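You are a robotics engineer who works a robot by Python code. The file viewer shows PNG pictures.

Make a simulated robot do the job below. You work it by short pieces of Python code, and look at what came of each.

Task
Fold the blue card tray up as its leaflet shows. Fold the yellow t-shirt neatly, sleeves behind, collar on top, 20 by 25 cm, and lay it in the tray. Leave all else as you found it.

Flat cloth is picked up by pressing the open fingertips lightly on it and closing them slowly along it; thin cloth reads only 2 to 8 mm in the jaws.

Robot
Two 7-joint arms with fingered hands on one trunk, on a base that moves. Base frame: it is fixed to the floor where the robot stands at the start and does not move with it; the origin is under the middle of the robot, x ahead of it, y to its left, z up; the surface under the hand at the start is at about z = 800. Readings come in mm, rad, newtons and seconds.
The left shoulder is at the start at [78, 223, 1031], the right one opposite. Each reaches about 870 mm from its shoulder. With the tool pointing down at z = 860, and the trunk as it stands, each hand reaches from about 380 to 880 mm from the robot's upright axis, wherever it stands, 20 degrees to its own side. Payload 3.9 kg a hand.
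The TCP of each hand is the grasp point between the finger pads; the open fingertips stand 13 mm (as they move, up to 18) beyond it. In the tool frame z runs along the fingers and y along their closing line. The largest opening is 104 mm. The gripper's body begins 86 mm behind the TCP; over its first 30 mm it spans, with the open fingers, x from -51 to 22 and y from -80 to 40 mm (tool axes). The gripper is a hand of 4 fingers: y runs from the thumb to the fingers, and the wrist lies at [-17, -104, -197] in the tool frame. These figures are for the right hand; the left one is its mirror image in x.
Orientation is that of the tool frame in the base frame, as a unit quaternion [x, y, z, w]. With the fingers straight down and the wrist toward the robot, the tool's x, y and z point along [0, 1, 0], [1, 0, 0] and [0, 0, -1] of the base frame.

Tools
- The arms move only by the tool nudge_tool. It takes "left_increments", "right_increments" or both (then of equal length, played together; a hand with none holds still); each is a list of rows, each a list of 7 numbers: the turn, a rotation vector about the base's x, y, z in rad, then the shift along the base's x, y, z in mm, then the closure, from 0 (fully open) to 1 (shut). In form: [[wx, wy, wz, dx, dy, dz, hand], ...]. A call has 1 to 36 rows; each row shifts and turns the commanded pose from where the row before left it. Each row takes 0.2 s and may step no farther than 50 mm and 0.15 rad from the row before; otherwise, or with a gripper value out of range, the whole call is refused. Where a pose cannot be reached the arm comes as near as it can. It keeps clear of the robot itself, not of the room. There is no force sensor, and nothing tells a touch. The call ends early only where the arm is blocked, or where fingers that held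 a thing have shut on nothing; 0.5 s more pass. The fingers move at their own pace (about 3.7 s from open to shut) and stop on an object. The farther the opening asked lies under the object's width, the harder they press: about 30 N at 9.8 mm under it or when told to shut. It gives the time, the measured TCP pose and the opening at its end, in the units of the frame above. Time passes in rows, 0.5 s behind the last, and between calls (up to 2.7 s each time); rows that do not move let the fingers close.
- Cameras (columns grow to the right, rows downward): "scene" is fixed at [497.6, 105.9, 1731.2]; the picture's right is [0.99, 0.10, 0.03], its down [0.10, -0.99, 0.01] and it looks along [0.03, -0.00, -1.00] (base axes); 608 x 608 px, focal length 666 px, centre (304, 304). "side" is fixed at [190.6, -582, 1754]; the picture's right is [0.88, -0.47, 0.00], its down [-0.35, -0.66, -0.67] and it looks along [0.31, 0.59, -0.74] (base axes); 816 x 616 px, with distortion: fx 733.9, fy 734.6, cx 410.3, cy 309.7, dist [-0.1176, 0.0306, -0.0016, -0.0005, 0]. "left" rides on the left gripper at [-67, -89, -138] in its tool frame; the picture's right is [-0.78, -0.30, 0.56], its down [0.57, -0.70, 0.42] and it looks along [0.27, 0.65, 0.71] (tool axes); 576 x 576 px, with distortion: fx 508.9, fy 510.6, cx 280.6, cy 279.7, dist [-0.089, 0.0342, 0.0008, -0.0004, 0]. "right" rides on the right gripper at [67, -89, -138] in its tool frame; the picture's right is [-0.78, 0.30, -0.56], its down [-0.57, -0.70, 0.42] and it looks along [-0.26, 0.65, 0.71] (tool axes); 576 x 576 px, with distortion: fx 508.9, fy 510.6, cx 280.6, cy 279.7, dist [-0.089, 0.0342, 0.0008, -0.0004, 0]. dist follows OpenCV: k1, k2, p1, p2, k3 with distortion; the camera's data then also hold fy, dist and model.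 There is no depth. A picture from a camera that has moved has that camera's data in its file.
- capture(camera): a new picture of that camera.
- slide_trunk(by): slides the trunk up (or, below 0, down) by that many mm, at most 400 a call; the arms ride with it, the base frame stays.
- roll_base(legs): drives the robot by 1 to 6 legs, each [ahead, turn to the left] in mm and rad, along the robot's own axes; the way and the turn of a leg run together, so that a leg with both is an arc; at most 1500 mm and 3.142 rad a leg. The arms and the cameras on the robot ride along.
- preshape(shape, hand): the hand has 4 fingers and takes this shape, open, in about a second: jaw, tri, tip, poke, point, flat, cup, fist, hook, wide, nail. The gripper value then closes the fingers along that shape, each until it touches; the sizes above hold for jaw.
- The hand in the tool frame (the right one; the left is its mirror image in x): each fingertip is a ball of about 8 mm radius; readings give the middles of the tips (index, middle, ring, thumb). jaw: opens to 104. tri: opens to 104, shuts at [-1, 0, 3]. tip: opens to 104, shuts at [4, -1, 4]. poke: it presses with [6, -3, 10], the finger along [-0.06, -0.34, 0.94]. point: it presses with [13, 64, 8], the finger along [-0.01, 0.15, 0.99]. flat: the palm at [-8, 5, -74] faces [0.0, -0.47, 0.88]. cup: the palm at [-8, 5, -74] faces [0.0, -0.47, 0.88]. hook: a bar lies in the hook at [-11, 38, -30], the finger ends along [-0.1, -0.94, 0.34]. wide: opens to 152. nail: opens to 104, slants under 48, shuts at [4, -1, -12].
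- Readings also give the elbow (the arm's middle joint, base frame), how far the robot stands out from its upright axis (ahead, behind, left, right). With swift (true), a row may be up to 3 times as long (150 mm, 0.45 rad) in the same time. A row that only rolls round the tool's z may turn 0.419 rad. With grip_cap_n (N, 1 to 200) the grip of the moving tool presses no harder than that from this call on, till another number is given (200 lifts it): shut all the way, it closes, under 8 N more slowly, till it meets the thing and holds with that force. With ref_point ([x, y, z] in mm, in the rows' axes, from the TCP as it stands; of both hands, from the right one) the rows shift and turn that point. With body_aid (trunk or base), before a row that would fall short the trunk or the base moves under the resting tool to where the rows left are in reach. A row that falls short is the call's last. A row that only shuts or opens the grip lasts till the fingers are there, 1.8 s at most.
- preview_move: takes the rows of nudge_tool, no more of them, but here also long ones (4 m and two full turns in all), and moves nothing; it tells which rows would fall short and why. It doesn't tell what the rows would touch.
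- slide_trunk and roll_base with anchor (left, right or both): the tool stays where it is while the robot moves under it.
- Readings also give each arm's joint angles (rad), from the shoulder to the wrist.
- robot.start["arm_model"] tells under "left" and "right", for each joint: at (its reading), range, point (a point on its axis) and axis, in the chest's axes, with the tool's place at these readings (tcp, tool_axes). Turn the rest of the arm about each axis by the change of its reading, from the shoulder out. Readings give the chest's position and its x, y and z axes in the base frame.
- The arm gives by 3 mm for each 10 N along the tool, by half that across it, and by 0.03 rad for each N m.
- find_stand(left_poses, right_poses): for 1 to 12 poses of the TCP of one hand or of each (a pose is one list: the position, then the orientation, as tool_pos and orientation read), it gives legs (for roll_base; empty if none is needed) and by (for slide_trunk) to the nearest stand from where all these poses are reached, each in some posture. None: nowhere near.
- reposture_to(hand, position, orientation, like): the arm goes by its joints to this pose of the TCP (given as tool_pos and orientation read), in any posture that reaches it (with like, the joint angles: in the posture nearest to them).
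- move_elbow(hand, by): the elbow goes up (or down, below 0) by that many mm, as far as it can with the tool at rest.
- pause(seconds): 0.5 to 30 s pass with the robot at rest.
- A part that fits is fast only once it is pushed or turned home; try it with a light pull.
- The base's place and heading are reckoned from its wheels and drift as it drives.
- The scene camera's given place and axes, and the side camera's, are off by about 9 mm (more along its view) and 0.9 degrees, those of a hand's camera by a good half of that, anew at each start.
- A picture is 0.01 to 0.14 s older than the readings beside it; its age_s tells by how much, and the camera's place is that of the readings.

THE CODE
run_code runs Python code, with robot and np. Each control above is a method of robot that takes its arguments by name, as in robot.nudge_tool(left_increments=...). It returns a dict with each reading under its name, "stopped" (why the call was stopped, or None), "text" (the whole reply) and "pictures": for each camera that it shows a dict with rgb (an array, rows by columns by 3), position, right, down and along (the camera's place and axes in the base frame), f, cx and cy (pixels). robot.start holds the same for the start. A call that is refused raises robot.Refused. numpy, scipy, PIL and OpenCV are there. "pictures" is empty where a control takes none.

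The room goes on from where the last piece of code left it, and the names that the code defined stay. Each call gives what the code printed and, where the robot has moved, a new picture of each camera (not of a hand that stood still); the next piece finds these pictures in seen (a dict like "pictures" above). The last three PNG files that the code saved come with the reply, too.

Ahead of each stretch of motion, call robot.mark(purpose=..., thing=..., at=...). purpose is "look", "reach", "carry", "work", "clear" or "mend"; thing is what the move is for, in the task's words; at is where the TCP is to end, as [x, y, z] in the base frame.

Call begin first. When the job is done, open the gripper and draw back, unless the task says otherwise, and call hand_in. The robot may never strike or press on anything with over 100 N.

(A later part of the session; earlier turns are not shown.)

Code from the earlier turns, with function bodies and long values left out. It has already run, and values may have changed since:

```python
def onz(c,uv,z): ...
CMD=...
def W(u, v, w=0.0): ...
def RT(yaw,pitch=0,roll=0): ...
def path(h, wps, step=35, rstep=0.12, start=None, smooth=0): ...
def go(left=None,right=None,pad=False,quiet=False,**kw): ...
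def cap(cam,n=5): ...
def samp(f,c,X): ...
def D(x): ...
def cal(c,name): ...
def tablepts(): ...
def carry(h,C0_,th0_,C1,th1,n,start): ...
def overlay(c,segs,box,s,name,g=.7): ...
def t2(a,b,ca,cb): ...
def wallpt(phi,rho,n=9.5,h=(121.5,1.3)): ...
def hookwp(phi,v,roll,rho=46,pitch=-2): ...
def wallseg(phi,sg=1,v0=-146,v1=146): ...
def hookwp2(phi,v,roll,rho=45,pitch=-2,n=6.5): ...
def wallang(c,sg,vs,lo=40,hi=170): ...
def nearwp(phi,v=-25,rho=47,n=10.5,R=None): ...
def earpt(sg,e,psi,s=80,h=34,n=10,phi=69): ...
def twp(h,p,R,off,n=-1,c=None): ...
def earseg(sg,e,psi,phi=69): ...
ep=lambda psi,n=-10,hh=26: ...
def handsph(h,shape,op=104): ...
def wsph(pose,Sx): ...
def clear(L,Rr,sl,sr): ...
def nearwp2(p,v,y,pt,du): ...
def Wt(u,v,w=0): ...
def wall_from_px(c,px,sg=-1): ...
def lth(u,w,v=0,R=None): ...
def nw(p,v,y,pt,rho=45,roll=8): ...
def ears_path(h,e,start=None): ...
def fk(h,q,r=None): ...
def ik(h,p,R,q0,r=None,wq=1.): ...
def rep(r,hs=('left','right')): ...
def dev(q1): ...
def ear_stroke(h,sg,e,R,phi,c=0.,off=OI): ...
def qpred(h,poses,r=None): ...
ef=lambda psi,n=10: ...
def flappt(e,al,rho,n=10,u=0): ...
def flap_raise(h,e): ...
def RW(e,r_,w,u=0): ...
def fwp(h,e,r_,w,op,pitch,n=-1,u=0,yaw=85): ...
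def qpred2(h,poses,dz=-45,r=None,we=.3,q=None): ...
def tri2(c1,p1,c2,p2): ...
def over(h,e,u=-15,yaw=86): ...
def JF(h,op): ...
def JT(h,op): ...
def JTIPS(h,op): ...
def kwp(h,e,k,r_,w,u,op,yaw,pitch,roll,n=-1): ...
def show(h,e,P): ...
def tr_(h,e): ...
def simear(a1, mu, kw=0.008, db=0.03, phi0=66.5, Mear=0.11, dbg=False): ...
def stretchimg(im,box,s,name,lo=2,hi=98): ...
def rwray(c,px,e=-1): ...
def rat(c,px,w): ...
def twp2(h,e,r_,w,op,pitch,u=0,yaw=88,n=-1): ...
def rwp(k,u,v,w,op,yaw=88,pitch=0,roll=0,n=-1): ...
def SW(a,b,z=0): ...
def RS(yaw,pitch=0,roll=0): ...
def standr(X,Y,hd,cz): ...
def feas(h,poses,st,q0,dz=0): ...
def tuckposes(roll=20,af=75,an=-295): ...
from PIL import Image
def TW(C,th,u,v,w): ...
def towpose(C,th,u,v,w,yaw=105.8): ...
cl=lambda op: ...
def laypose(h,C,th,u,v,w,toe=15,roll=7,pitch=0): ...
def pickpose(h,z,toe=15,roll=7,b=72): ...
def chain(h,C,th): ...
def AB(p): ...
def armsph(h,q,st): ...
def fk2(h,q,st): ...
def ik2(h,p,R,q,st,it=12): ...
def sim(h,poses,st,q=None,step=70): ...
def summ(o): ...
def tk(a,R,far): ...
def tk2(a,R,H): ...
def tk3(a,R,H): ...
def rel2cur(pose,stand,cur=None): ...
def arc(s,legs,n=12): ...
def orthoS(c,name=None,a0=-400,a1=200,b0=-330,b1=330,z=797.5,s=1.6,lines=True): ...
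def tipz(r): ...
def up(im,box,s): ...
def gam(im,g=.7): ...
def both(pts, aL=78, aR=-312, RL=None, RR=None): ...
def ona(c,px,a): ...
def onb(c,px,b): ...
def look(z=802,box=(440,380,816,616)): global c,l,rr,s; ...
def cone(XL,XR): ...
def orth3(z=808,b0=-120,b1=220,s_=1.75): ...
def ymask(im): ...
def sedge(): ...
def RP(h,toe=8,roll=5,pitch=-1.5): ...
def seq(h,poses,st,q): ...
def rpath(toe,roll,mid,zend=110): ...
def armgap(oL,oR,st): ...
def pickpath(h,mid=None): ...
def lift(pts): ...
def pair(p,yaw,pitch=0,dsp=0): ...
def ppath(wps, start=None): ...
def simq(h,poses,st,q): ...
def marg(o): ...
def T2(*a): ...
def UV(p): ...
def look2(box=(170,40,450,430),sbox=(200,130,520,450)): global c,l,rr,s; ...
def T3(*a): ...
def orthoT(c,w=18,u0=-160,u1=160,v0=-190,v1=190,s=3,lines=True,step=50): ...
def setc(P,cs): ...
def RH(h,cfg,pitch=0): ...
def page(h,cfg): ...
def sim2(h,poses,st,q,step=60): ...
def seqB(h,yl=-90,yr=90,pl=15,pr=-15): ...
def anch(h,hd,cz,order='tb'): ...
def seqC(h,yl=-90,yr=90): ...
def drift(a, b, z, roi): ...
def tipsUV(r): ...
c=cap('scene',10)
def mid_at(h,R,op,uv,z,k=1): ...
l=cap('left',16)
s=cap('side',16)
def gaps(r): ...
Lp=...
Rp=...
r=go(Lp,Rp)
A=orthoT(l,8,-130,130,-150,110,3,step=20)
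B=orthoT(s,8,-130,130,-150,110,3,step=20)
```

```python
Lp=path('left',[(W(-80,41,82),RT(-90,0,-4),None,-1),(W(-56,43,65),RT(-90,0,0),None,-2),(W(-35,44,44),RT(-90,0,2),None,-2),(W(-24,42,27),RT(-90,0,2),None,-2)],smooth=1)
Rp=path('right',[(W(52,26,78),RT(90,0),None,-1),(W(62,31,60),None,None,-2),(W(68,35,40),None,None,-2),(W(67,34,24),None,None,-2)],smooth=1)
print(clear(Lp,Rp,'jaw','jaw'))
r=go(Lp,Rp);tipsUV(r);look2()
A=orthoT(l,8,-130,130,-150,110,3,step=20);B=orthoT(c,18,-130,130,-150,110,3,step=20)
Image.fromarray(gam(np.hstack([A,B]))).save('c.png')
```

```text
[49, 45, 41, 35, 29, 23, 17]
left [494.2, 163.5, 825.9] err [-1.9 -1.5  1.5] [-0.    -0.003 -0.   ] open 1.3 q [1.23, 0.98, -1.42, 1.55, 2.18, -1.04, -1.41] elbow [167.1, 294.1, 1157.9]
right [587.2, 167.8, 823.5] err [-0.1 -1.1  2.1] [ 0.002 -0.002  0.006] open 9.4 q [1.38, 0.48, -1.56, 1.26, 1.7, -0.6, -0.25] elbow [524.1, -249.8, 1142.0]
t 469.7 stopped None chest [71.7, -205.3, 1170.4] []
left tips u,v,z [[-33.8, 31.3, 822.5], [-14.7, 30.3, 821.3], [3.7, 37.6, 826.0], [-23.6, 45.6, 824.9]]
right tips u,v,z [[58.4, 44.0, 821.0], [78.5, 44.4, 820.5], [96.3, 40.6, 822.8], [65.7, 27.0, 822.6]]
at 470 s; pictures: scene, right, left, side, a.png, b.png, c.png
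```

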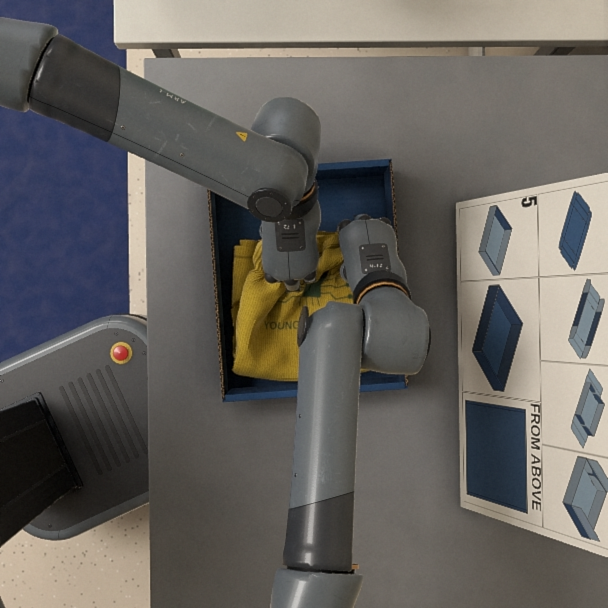

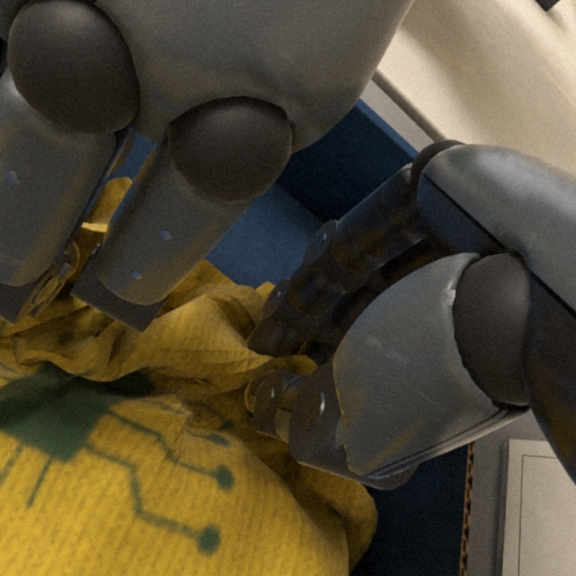

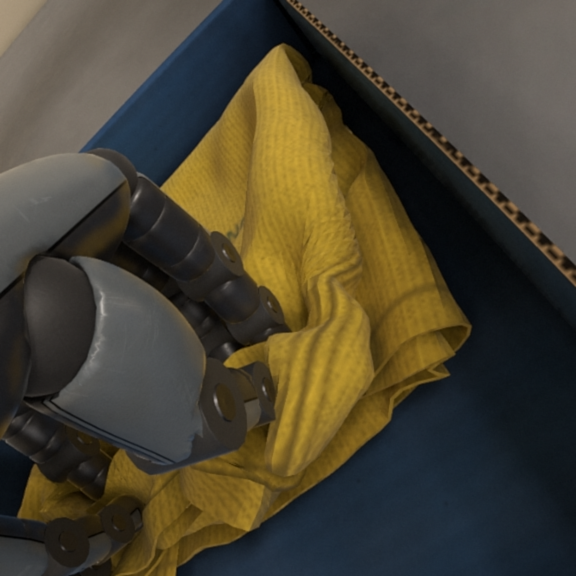

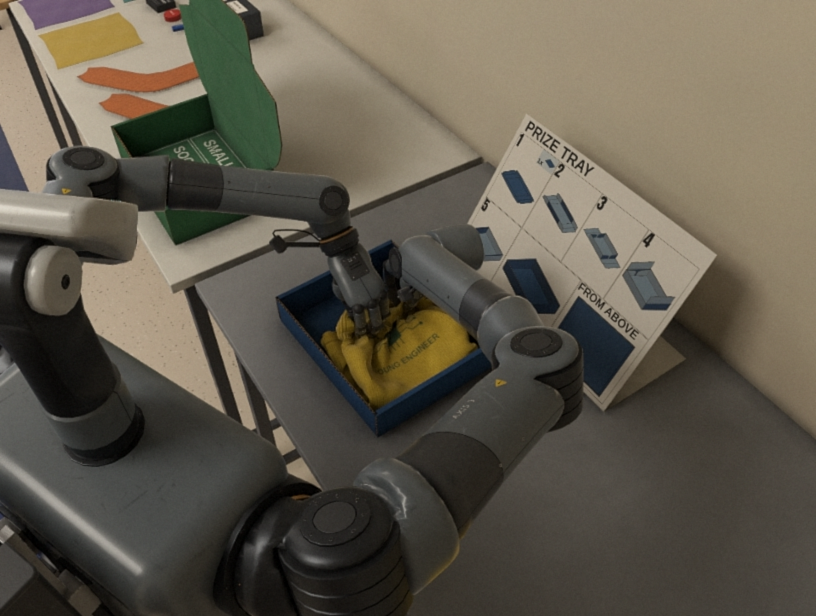

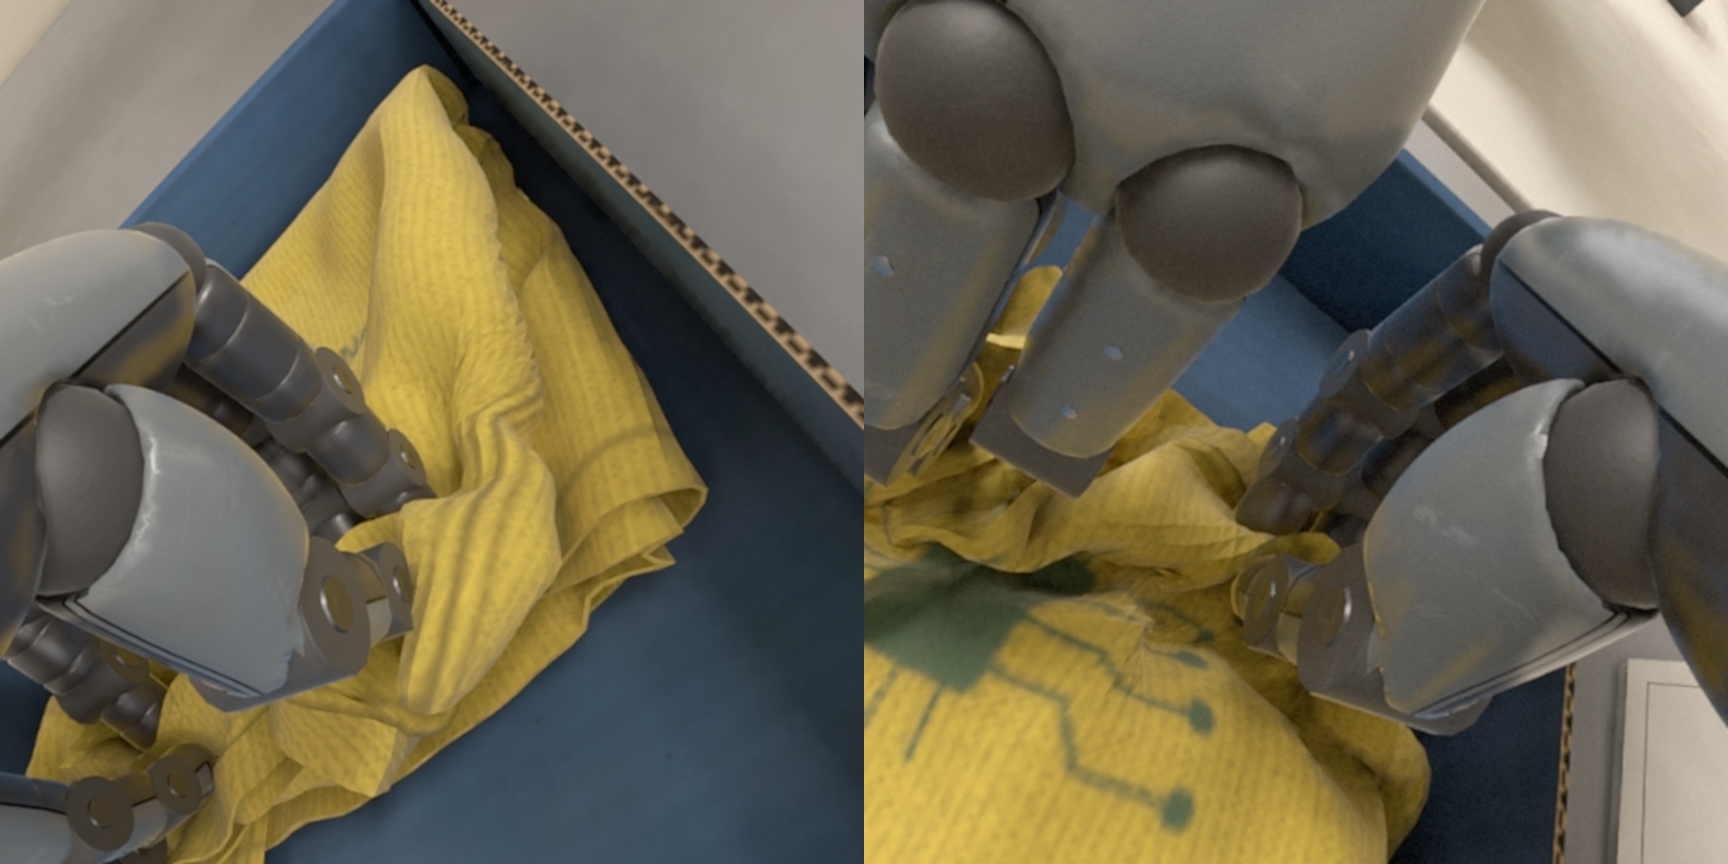

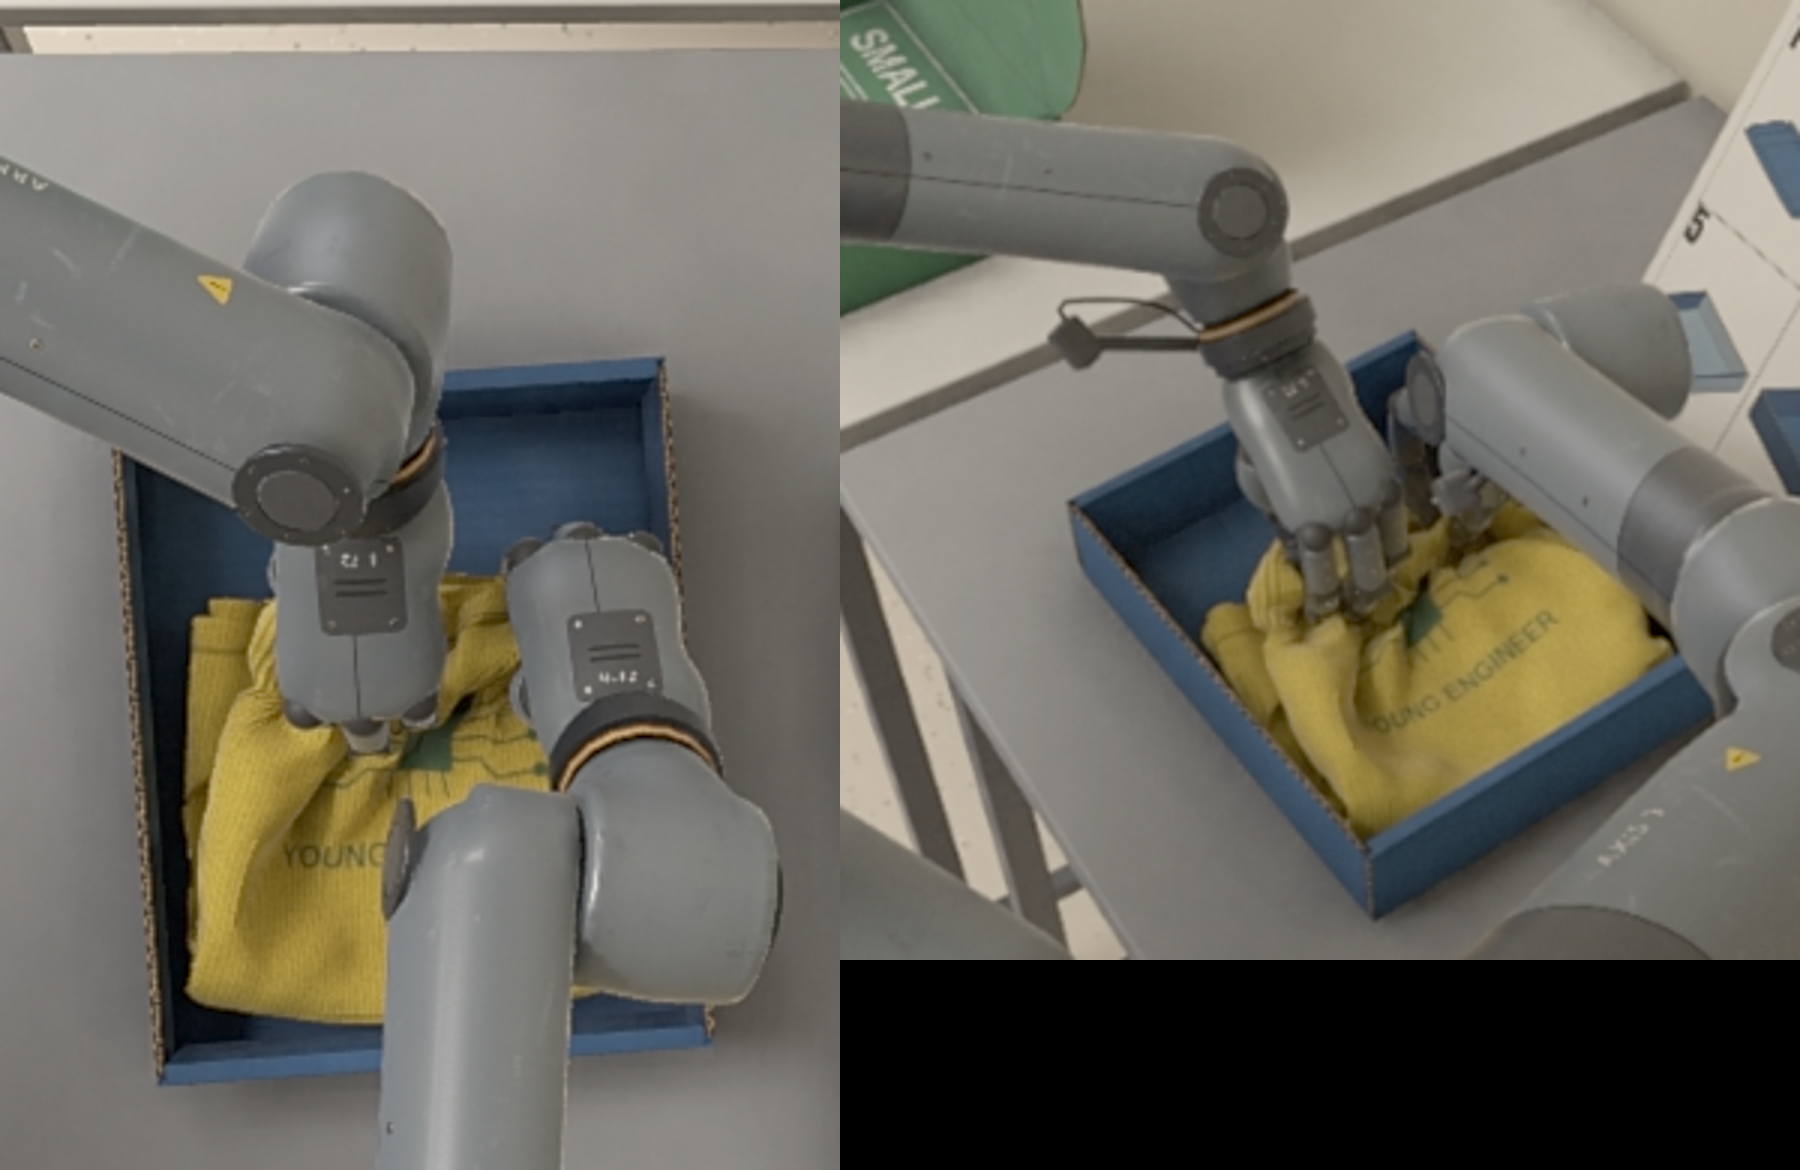

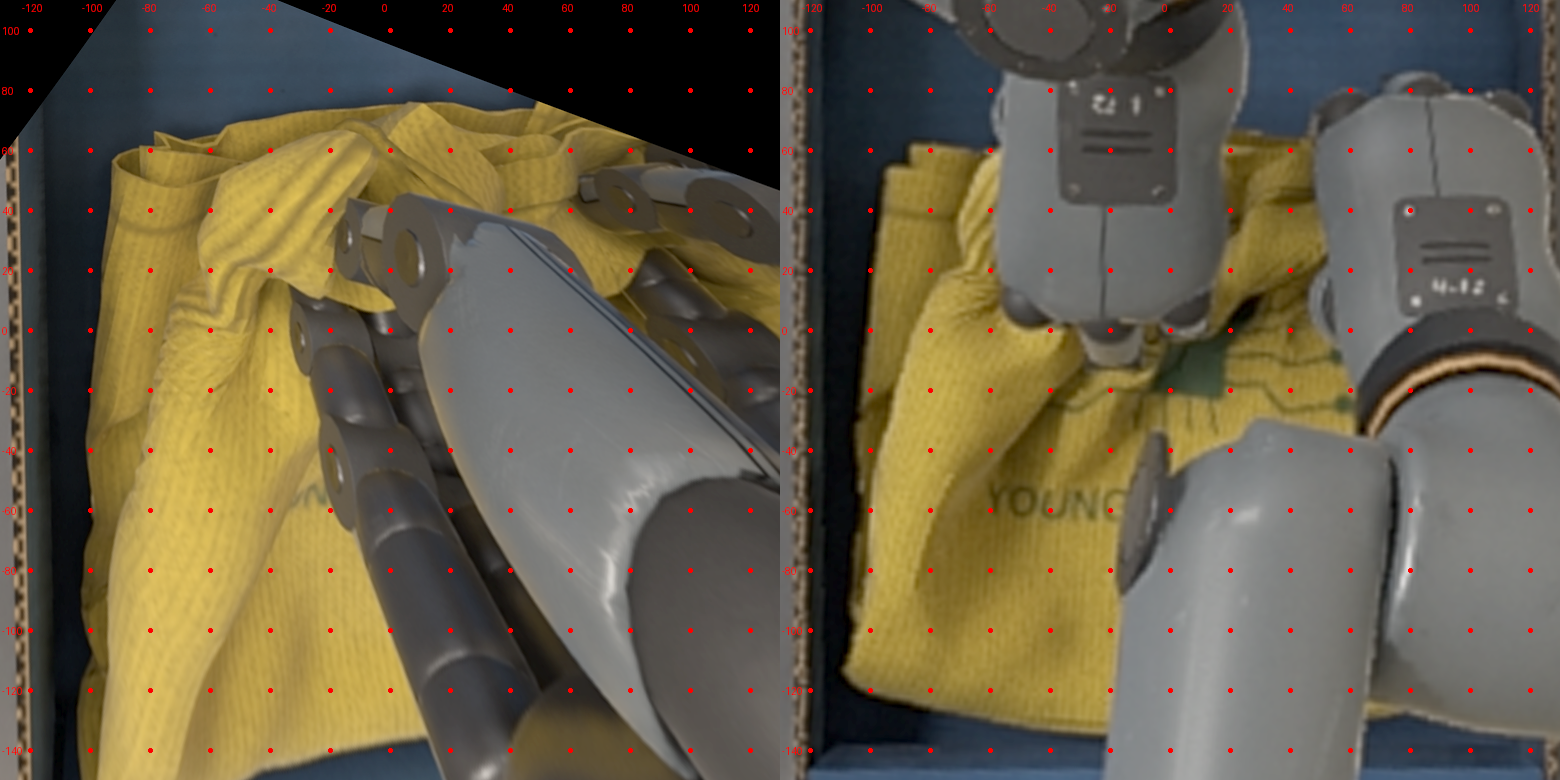

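```python
robot.mark(purpose='mend',thing='yellow t-shirt: let go of the left flaps',at=W(-50,45,75).round().tolist())
Lp=path('left',[(W(-24,43,29),None,cl(14),-1),(W(-24,48,30),None,cl(36),-4),(W(-28,50,55),None,cl(38),-2),(W(-55,48,80),RT(-90,0,0),cl(38),-2)])
r=go(Lp,None);look2()
A=orthoT(l,20,-130,130,-150,110,3,step=20);B=orthoT(c,18,-130,130,-150,110,3,step=20)
Image.fromarray(gam(np.hstack([A,B]))).save('c.png')
```

```text
left [462.8, 165.9, 877.6] err [-1.8 -1.   0.2] [ 0.002  0.    -0.   ] open 37.4 q [1.27, 1.13, -1.39, 1.71, 2.21, -1.1, -1.32] elbow [135.8, 307.1, 1190.0]
t 472.2 stopped None chest [72.9, -204.9, 1174.6] []
at 472 s; pictures: scene, left, side, a.png, b.png, c.png
```

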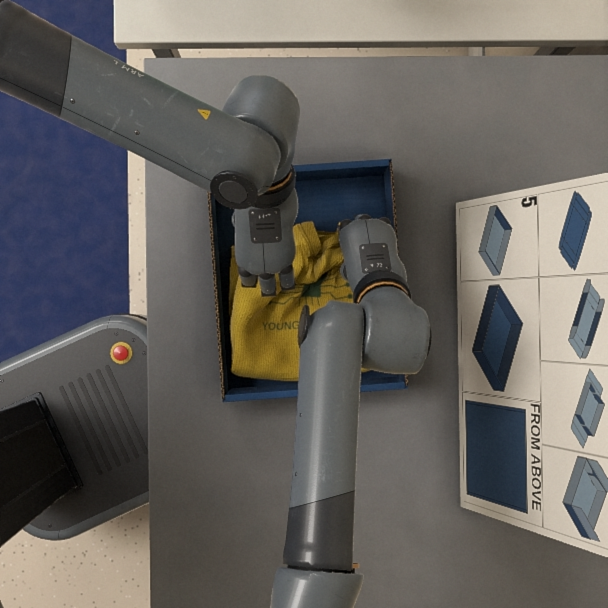

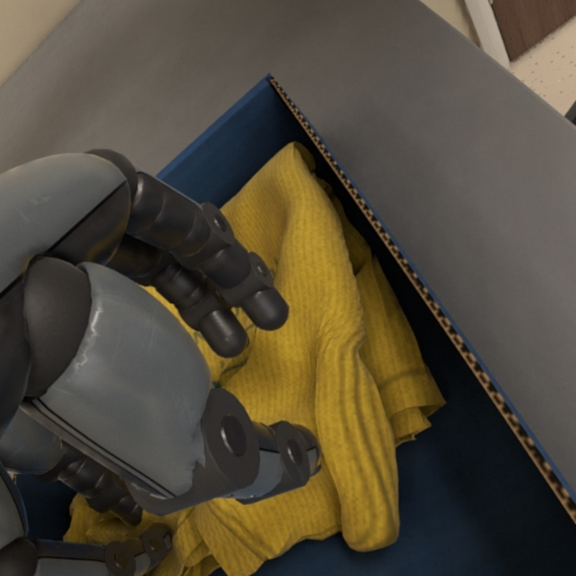

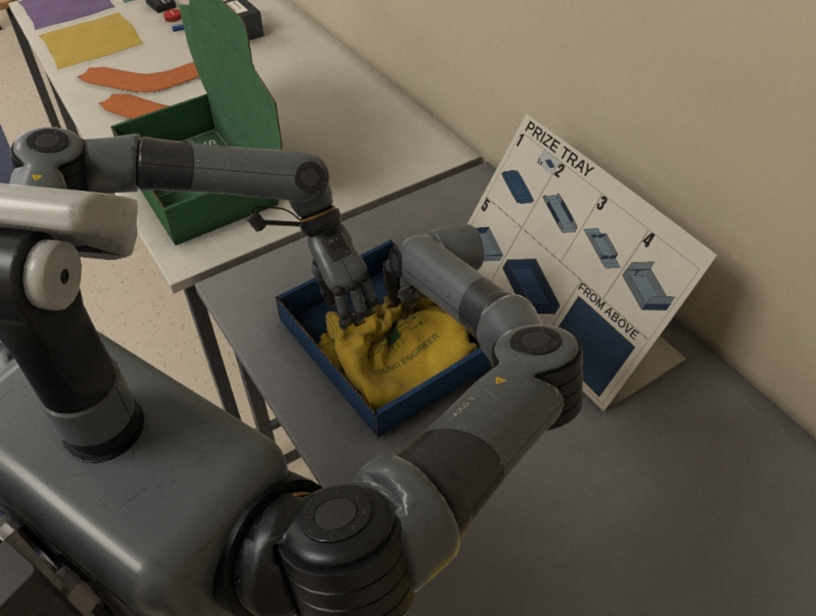

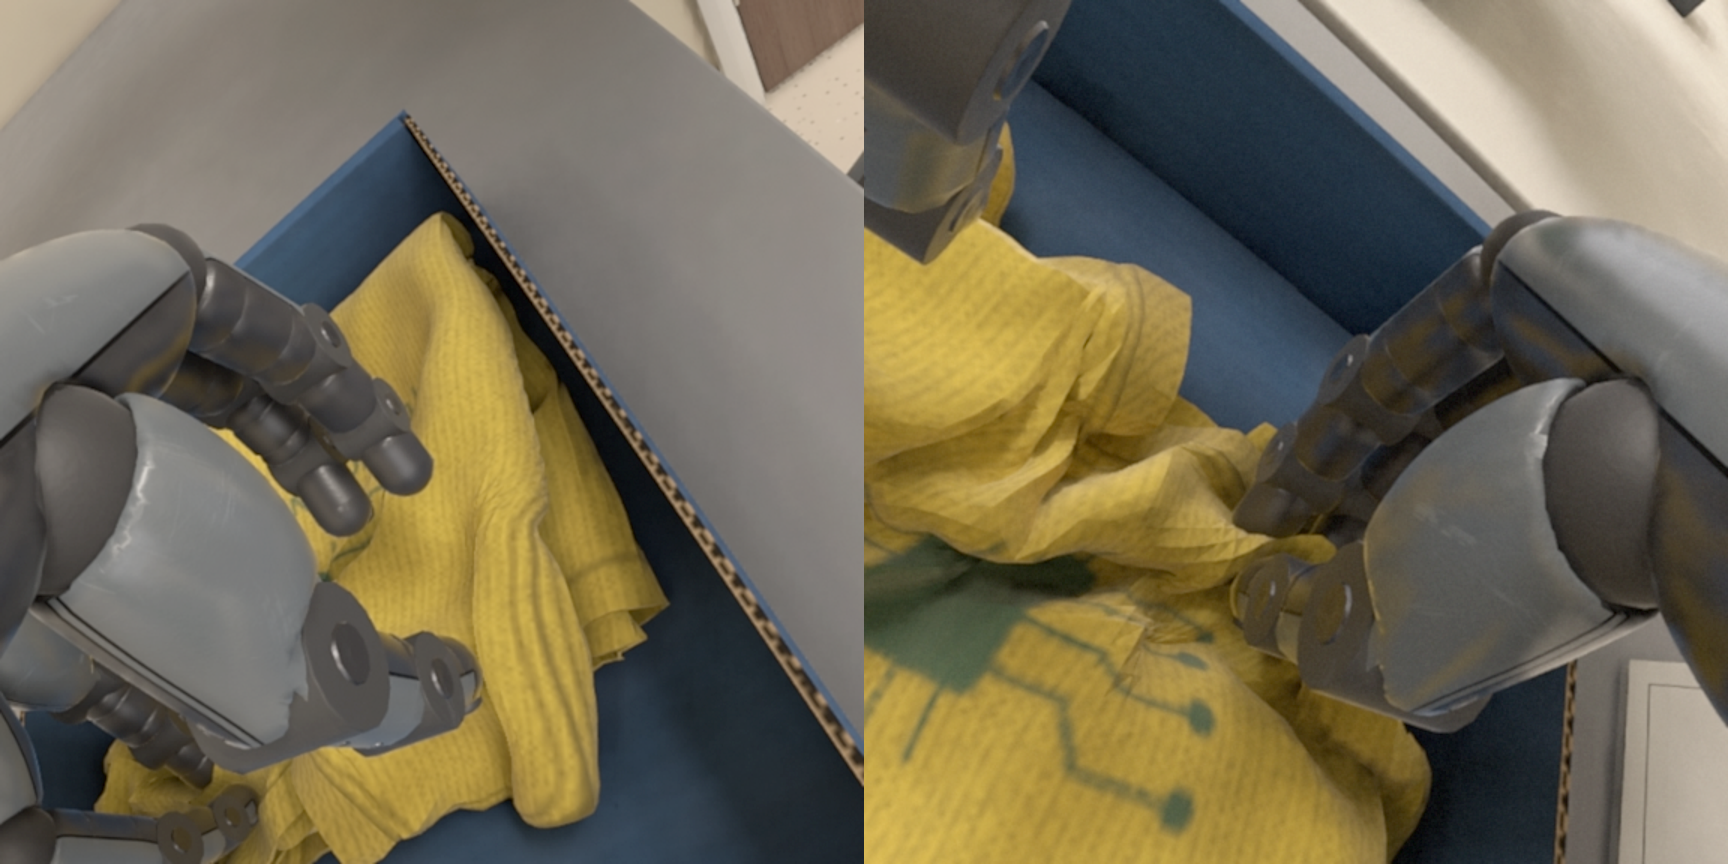

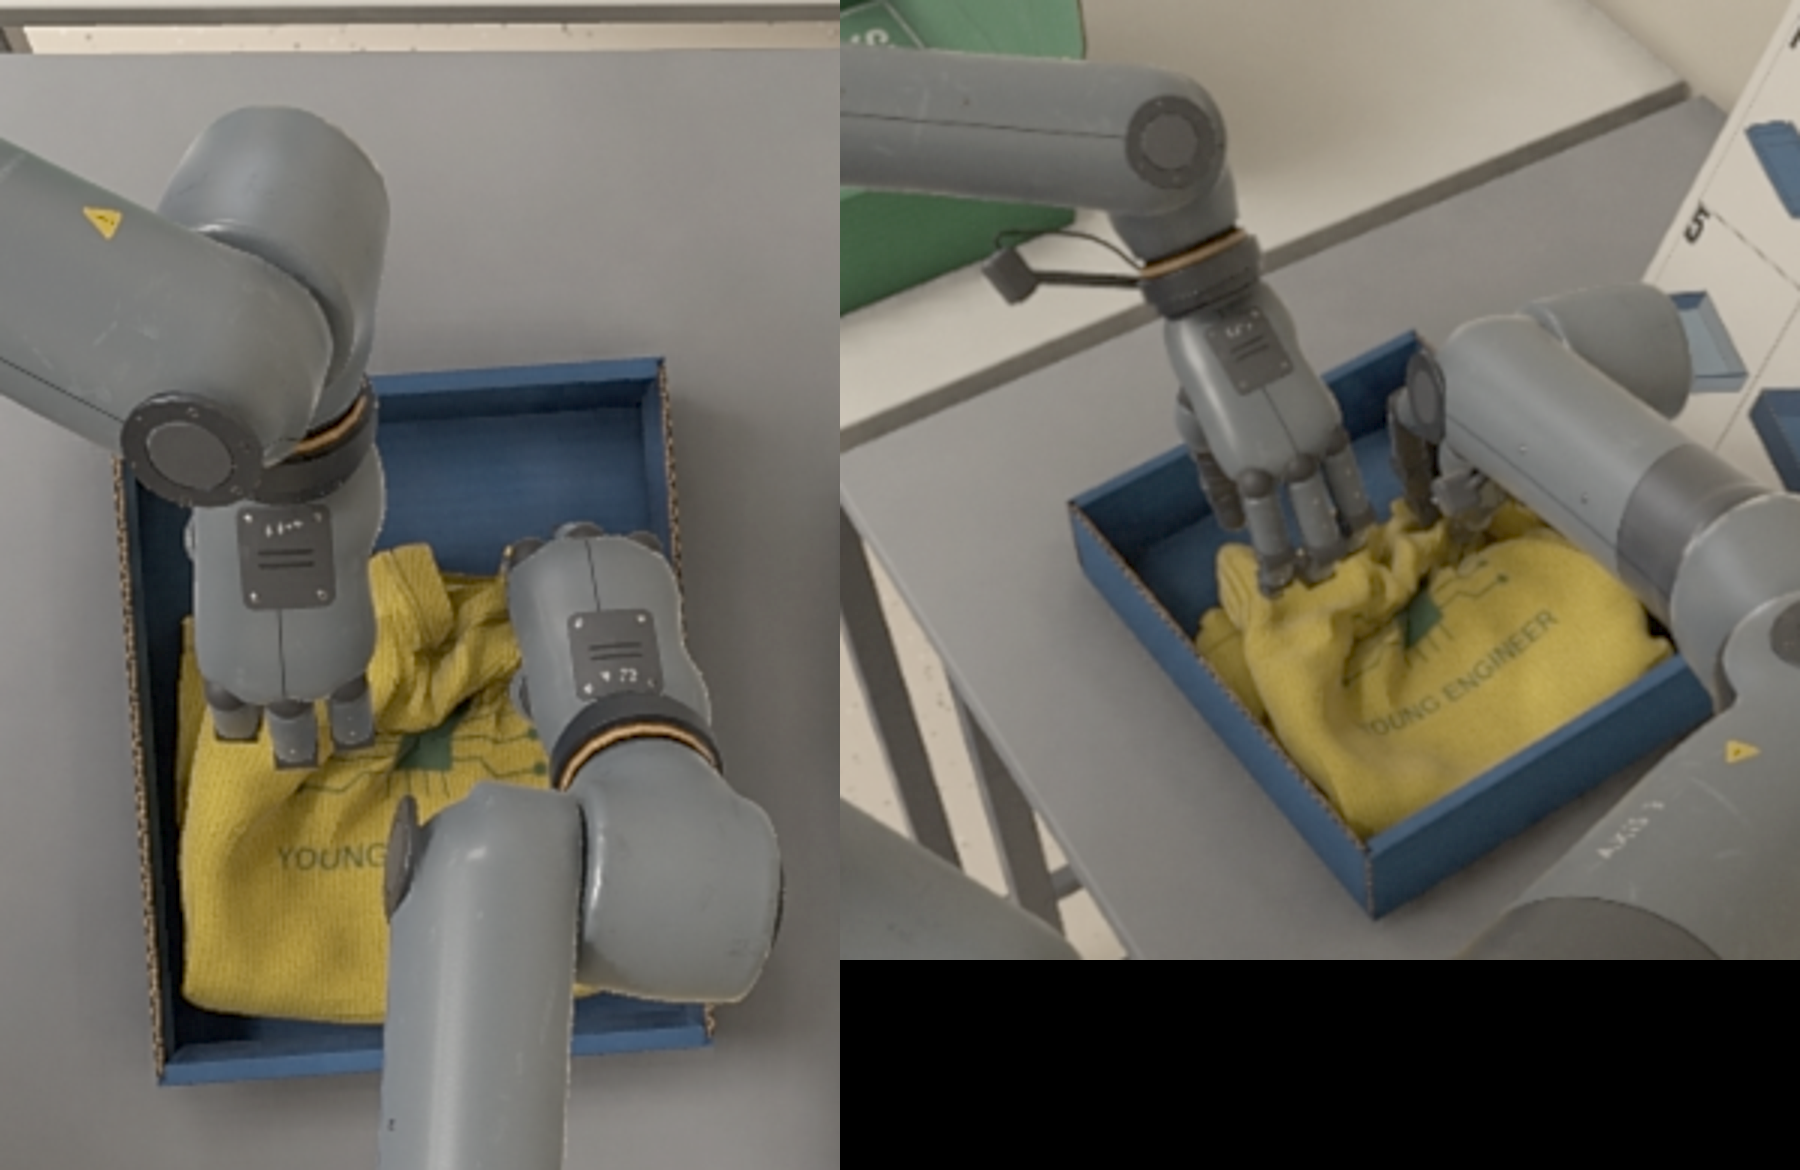

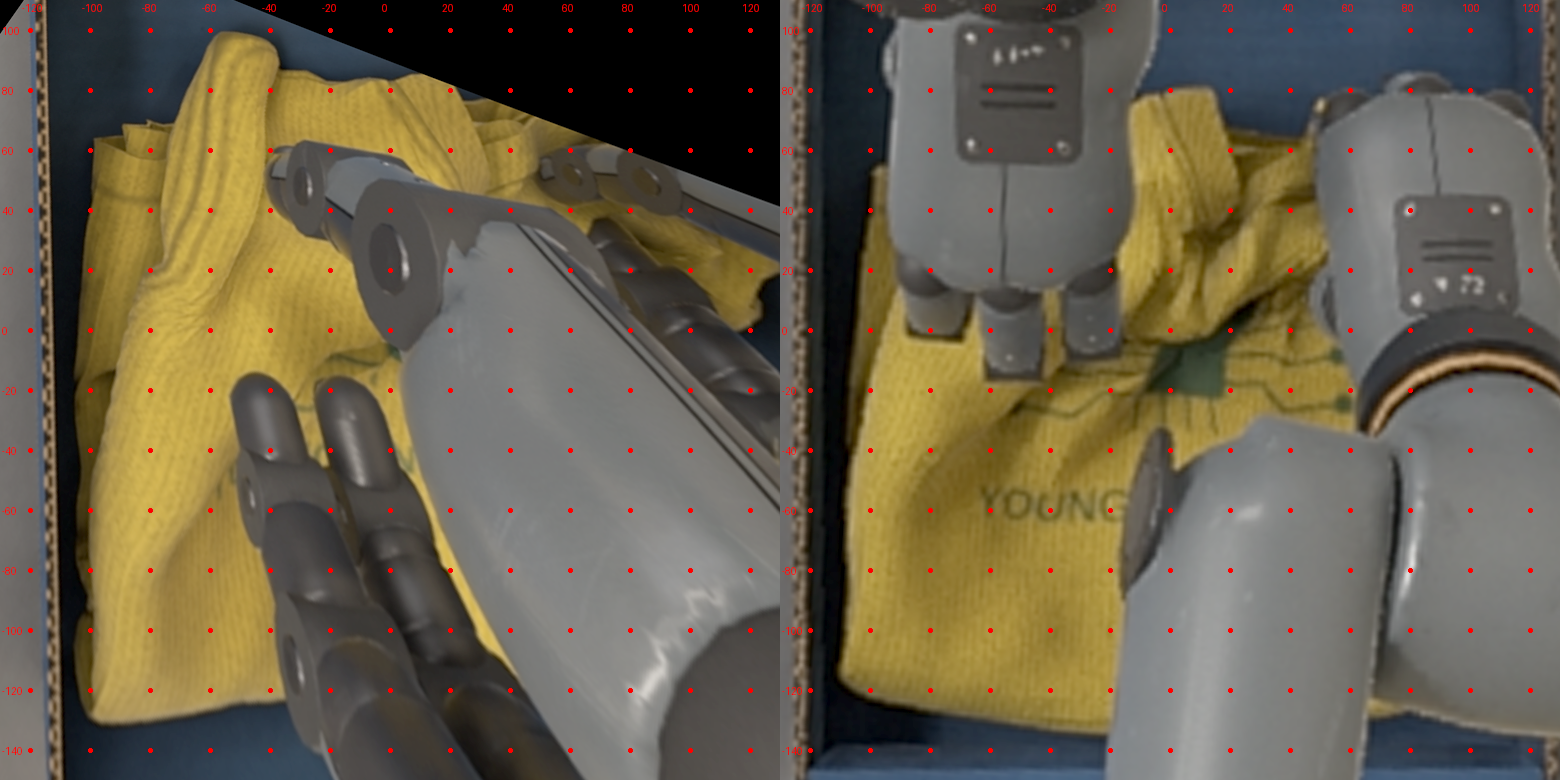

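```python
l=cap('left',10);s=cap('side',10);rr=cap('right',10)
Image.fromarray(gam(up(l['rgb'],(150,300,450,576),4),.6)).save('a.png')
Image.fromarray(gam(up(s['rgb'],(305,280,425,380),10),.6)).save('b.png')
for px in [(370,551),(398,535),(343,535),(300,541),(262,556),(245,574),(445,402),(396,445)]:
    print(px,[UV(onz(l,[px],797.4+w)[0]).round().tolist() for w in(5,20,35,50)])
```

```text
(370, 551) [[-39.0, 95.0, 5.0], [-46.0, 99.0, 20.0], [-52.0, 102.0, 35.0], [-58.0, 105.0, 50.0]]
(398, 535) [[-53.0, 95.0, 5.0], [-59.0, 98.0, 20.0], [-64.0, 101.0, 35.0], [-69.0, 104.0, 50.0]]
(343, 535) [[-31.0, 85.0, 5.0], [-37.0, 89.0, 20.0], [-44.0, 93.0, 35.0], [-51.0, 96.0, 50.0]]
(300, 541) [[-10.0, 79.0, 5.0], [-18.0, 83.0, 20.0], [-27.0, 87.0, 35.0], [-35.0, 91.0, 50.0]]
(262, 556) [[11.0, 77.0, 5.0], [2.0, 81.0, 20.0], [-8.0, 85.0, 35.0], [-18.0, 90.0, 50.0]]
(245, 574) [[23.0, 80.0, 5.0], [12.0, 84.0, 20.0], [2.0, 88.0, 35.0], [-9.0, 93.0, 50.0]]
(445, 402) [[-96.0, 58.0, 5.0], [-99.0, 64.0, 20.0], [-101.0, 69.0, 35.0], [-103.0, 75.0, 50.0]]
(396, 445) [[-69.0, 63.0, 5.0], [-73.0, 68.0, 20.0], [-77.0, 74.0, 35.0], [-81.0, 79.0, 50.0]]
at 472 s; pictures: a.png, b.png
```

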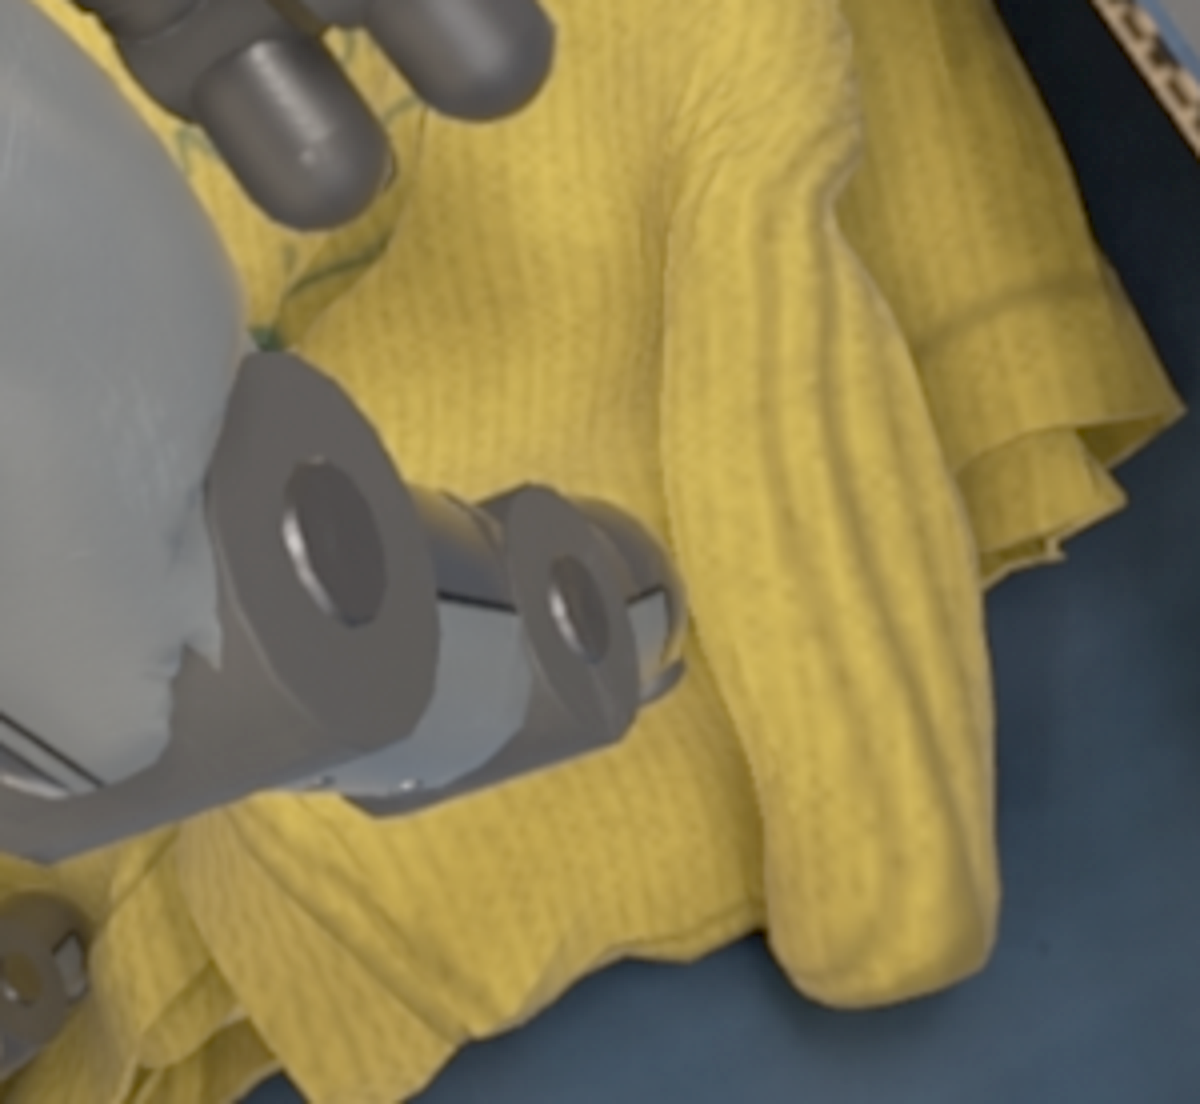

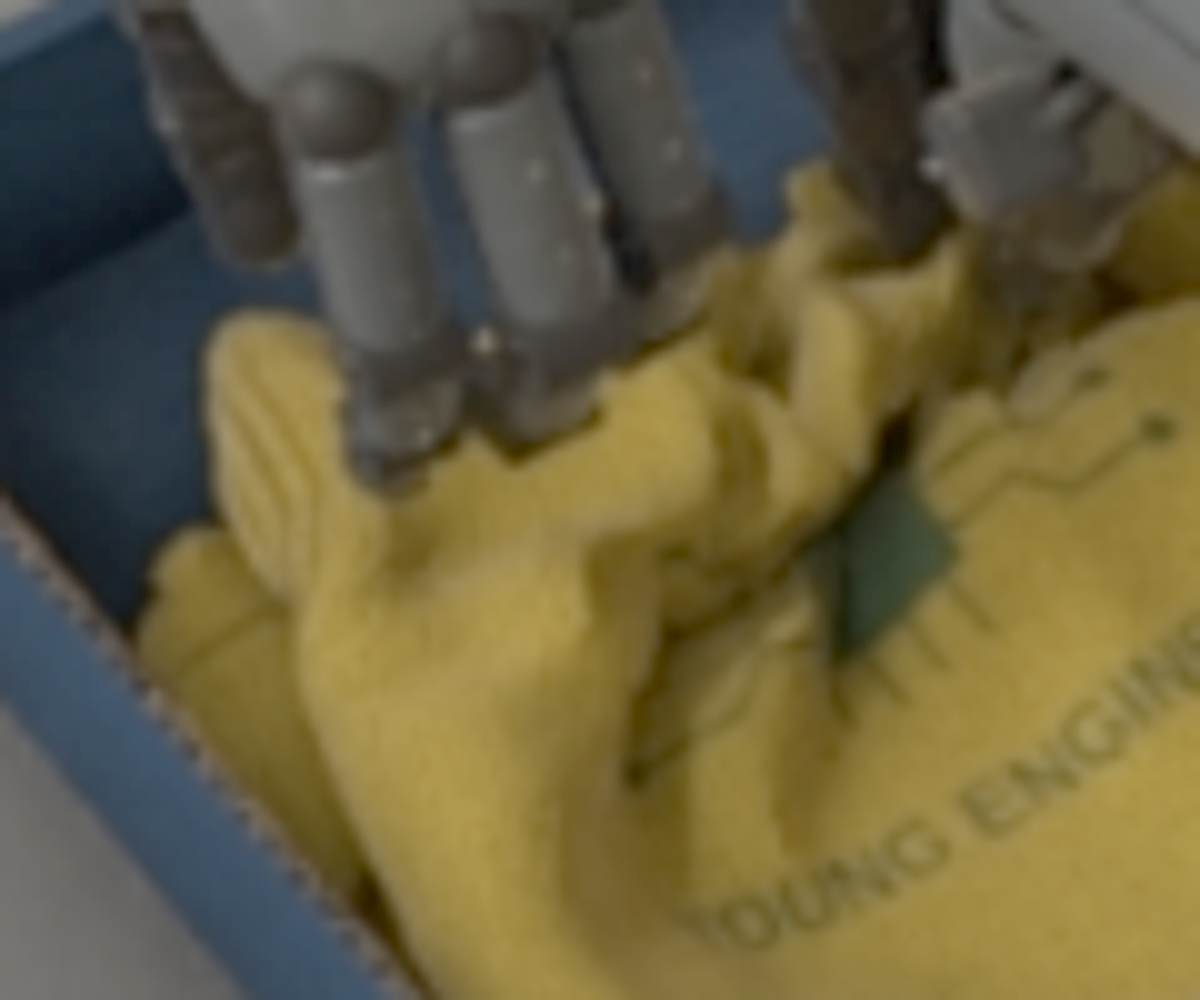

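```python
print(T3((l,(372,540)),(s,(331.5,312))),T3((l,(358,350)),(s,(335,340))),T3((l,(445,402)),(s,(318.5,343.5))),T3((l,(216,385)),(s,(368.5,357.5))))
print(UV(s['position']).round(),UV(l['position']).round())
for px in [(331.5,312),(326,318),(335,340),(375,316),(364,336)]:
    print(px,[UV(onz(s,[px],797.4+w)[0]).round().tolist() for w in(10,25,40,55)])
```

```text
([-46.0, 95.0, 19.0], array([1., 1.])) ([-79.0, 29.0, 31.0], array([0.1, 0.1])) ([-96.0, 58.0, 6.0], array([0.2, 0.2])) ([-21.0, -9.0, 11.0], array([24.3, 24.3]))
[-434. -669.  963.] [-127.  139.  217.]
(331.5, 312) [[-42.0, 102.0, 10.0], [-48.0, 90.0, 25.0], [-54.0, 78.0, 40.0], [-60.0, 66.0, 55.0]]
(326, 318) [[-57.0, 96.0, 10.0], [-63.0, 84.0, 25.0], [-69.0, 72.0, 40.0], [-75.0, 60.0, 55.0]]
(335, 340) [[-71.0, 45.0, 10.0], [-77.0, 34.0, 25.0], [-82.0, 23.0, 40.0], [-88.0, 11.0, 55.0]]
(375, 316) [[14.0, 49.0, 10.0], [7.0, 38.0, 25.0], [-0.0, 27.0, 40.0], [-7.0, 15.0, 55.0]]
(364, 336) [[-27.0, 23.0, 10.0], [-33.0, 12.0, 25.0], [-39.0, 1.0, 40.0], [-46.0, -9.0, 55.0]]
at 472 s; pictures: none, as the robot has not moved
```

```python
RLg=RT(-26,-4)
La=path('left',[(W(-54,80,62),RLg,cl(40),-9),(W(-52,86,19),None,None,-3)])
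print(clear(La,[CMD['right']],'jaw','jaw'));o=qpred('left',La)
st=r
for yl in(-26,-45,-60):
    S=[(W(-75,70,80),RT(-26)),(W(-115,20,160),RT((yl-26)/2)),(W(-130,-60,200),RT(yl)),(W(-135,-140,210),RT(yl)),(W(-135,-240,150),RT(yl)),(W(-135,-292,60),RT(yl)),(W(-135,-298,15),RT(yl))]
    oo=sim2('left',S,st,o[-1,:7]);print(yl,marg(oo),oo[-1].round(2))
for pr in(-20,-35):
    S=[(W(70,20,90),RT(90)),(W(72,-60,165),RT(90,pr*.3)),(W(72,-140,175),RT(90,pr*.6)),(W(72,-220,120),RT(90,pr)),(W(72,-252,50),RT(90,pr)),(W(72,-255,18),RT(90,pr)),(W(72,-350,18),RT(90,-10))]
    oo=sim2('right',S,st,np.array(r['right_joint angles']));print(pr,marg(oo),oo[-1].round(2))
```

```text
[47, 44, 40, 36, 34, 34, 36, 38, 42, 47, 44, 42, 41]
left qmin [1.03, 1.17, -1.66, 1.75, 0.95, -1.02, -1.25, 0.0] 
     qmax [1.31, 1.43, -1.4, 2.14, 2.2, -0.34, 0.43, 0.01]
-26 err 10 m0.03(j4,row5) q6max-0.42 [ 0.25  0.18 -1.26  2.05 -0.05 -1.39  0.58  0.02]
-45 err  0 m0.03(j6,row7) q6max-0.42 [ 0.23  0.18 -1.15  2.07  0.19 -1.34  0.17  0.02]
-60 err  0 m0.05(j4,row7) q6max 0.55 [ 2.55 -0.21 -2.24  2.05  2.65  0.55  0.05  0.06]
-20 err  0 m0.44(j5,row10) q6max-0.54 [ 0.78  1.52 -1.18  1.84  2.37 -0.64 -1.27  0.01]
-35 err  0 m0.20(j5,row9) q6max-0.50 [ 0.68  1.5  -1.06  1.85  2.3  -0.66 -1.23  0.02]
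at 472 s; pictures: none, as the robot has not moved
```

```python
for yg in(-26,-40):
  RLg=RT(yg,-4);La=path('left',[(W(-54,80,62),RLg,cl(40),-9),(W(-52,86,19),None,None,-3)]);o=simq('left',La,r,np.array(r['left_joint angles']));print(yg,marg(o))
  for ul in(-115,-135):
    S=path('left',[(W(-68,76,60),RT(yg-14),1),(W(-90,50,115),RT(-70),1),(W(ul+10,10,165),RT(-85),1),(W(ul,-60,198),RT(-90),1),(W(ul,-140,208),RT(-90,5),1),(W(ul,-240,150),RT(-90,10),1),(W(ul,-292,60),RT(-90,10),1),(W(ul,-298,15),RT(-90,10),1)],start=La[-1])
    oo=simq('left',S,r,o[-1,:7]);print('  ',ul,marg(oo),oo[-1].round(2))
```

```text
-26 err  0 m0.38(j4,row9) q6max-0.34
   -115 err  0 m0.30(j4,row16) q6max-0.36 [ 1.48  0.39 -1.7   1.9   1.42 -0.71 -0.13  0.  ]
   -135 err  0 m0.23(j4,row16) q6max-0.36 [ 1.47  0.41 -1.71  1.97  1.34 -0.71 -0.05  0.  ]
-40 err  0 m0.46(j4,row8) q6max-0.33
   -115 err  0 m0.31(j4,row14) q6max-0.43 [ 1.56  0.37 -1.76  1.9   1.47 -0.63 -0.11  0.  ]
   -135 err  0 m0.23(j4,row14) q6max-0.43 [ 1.55  0.4  -1.77  1.97  1.38 -0.64 -0.03  0.  ]
at 472 s; pictures: none, as the robot has not moved
```

```python
robot.mark(purpose='mend',thing='yellow t-shirt: grasp the rolled left shoulder',at=W(-53,86,18).round().tolist())
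RLg=RT(-32,-4)
La=path('left',[(W(-55,82,62),RLg,cl(42),-8),(W(-53,86,18),None,None,-3)])
r=go(La,None);tipsUV(r);look2()
```

```text
left [459.6, 202.8, 816.7] err [-2.  -2.   1.3] [ 0.001 -0.004 -0.003] open 40.7 q [1.25, 1.36, -1.78, 2.04, 1.2, -0.24, 0.2] elbow [70.0, 320.0, 1199.2]
t 475.1 stopped None chest [72.1, -205.2, 1171.8] []
left tips u,v,z [[-35.9, 62.0, 814.7], [-24.8, 78.3, 814.4], [-14.2, 96.5, 819.2], [-79.3, 99.4, 811.9]]
right tips u,v,z [[59.1, 42.9, 819.6], [78.0, 43.7, 819.9], [96.2, 39.0, 822.0], [65.7, 25.6, 821.0]]
at 475 s; pictures: scene, left, side, a.png, b.png
```

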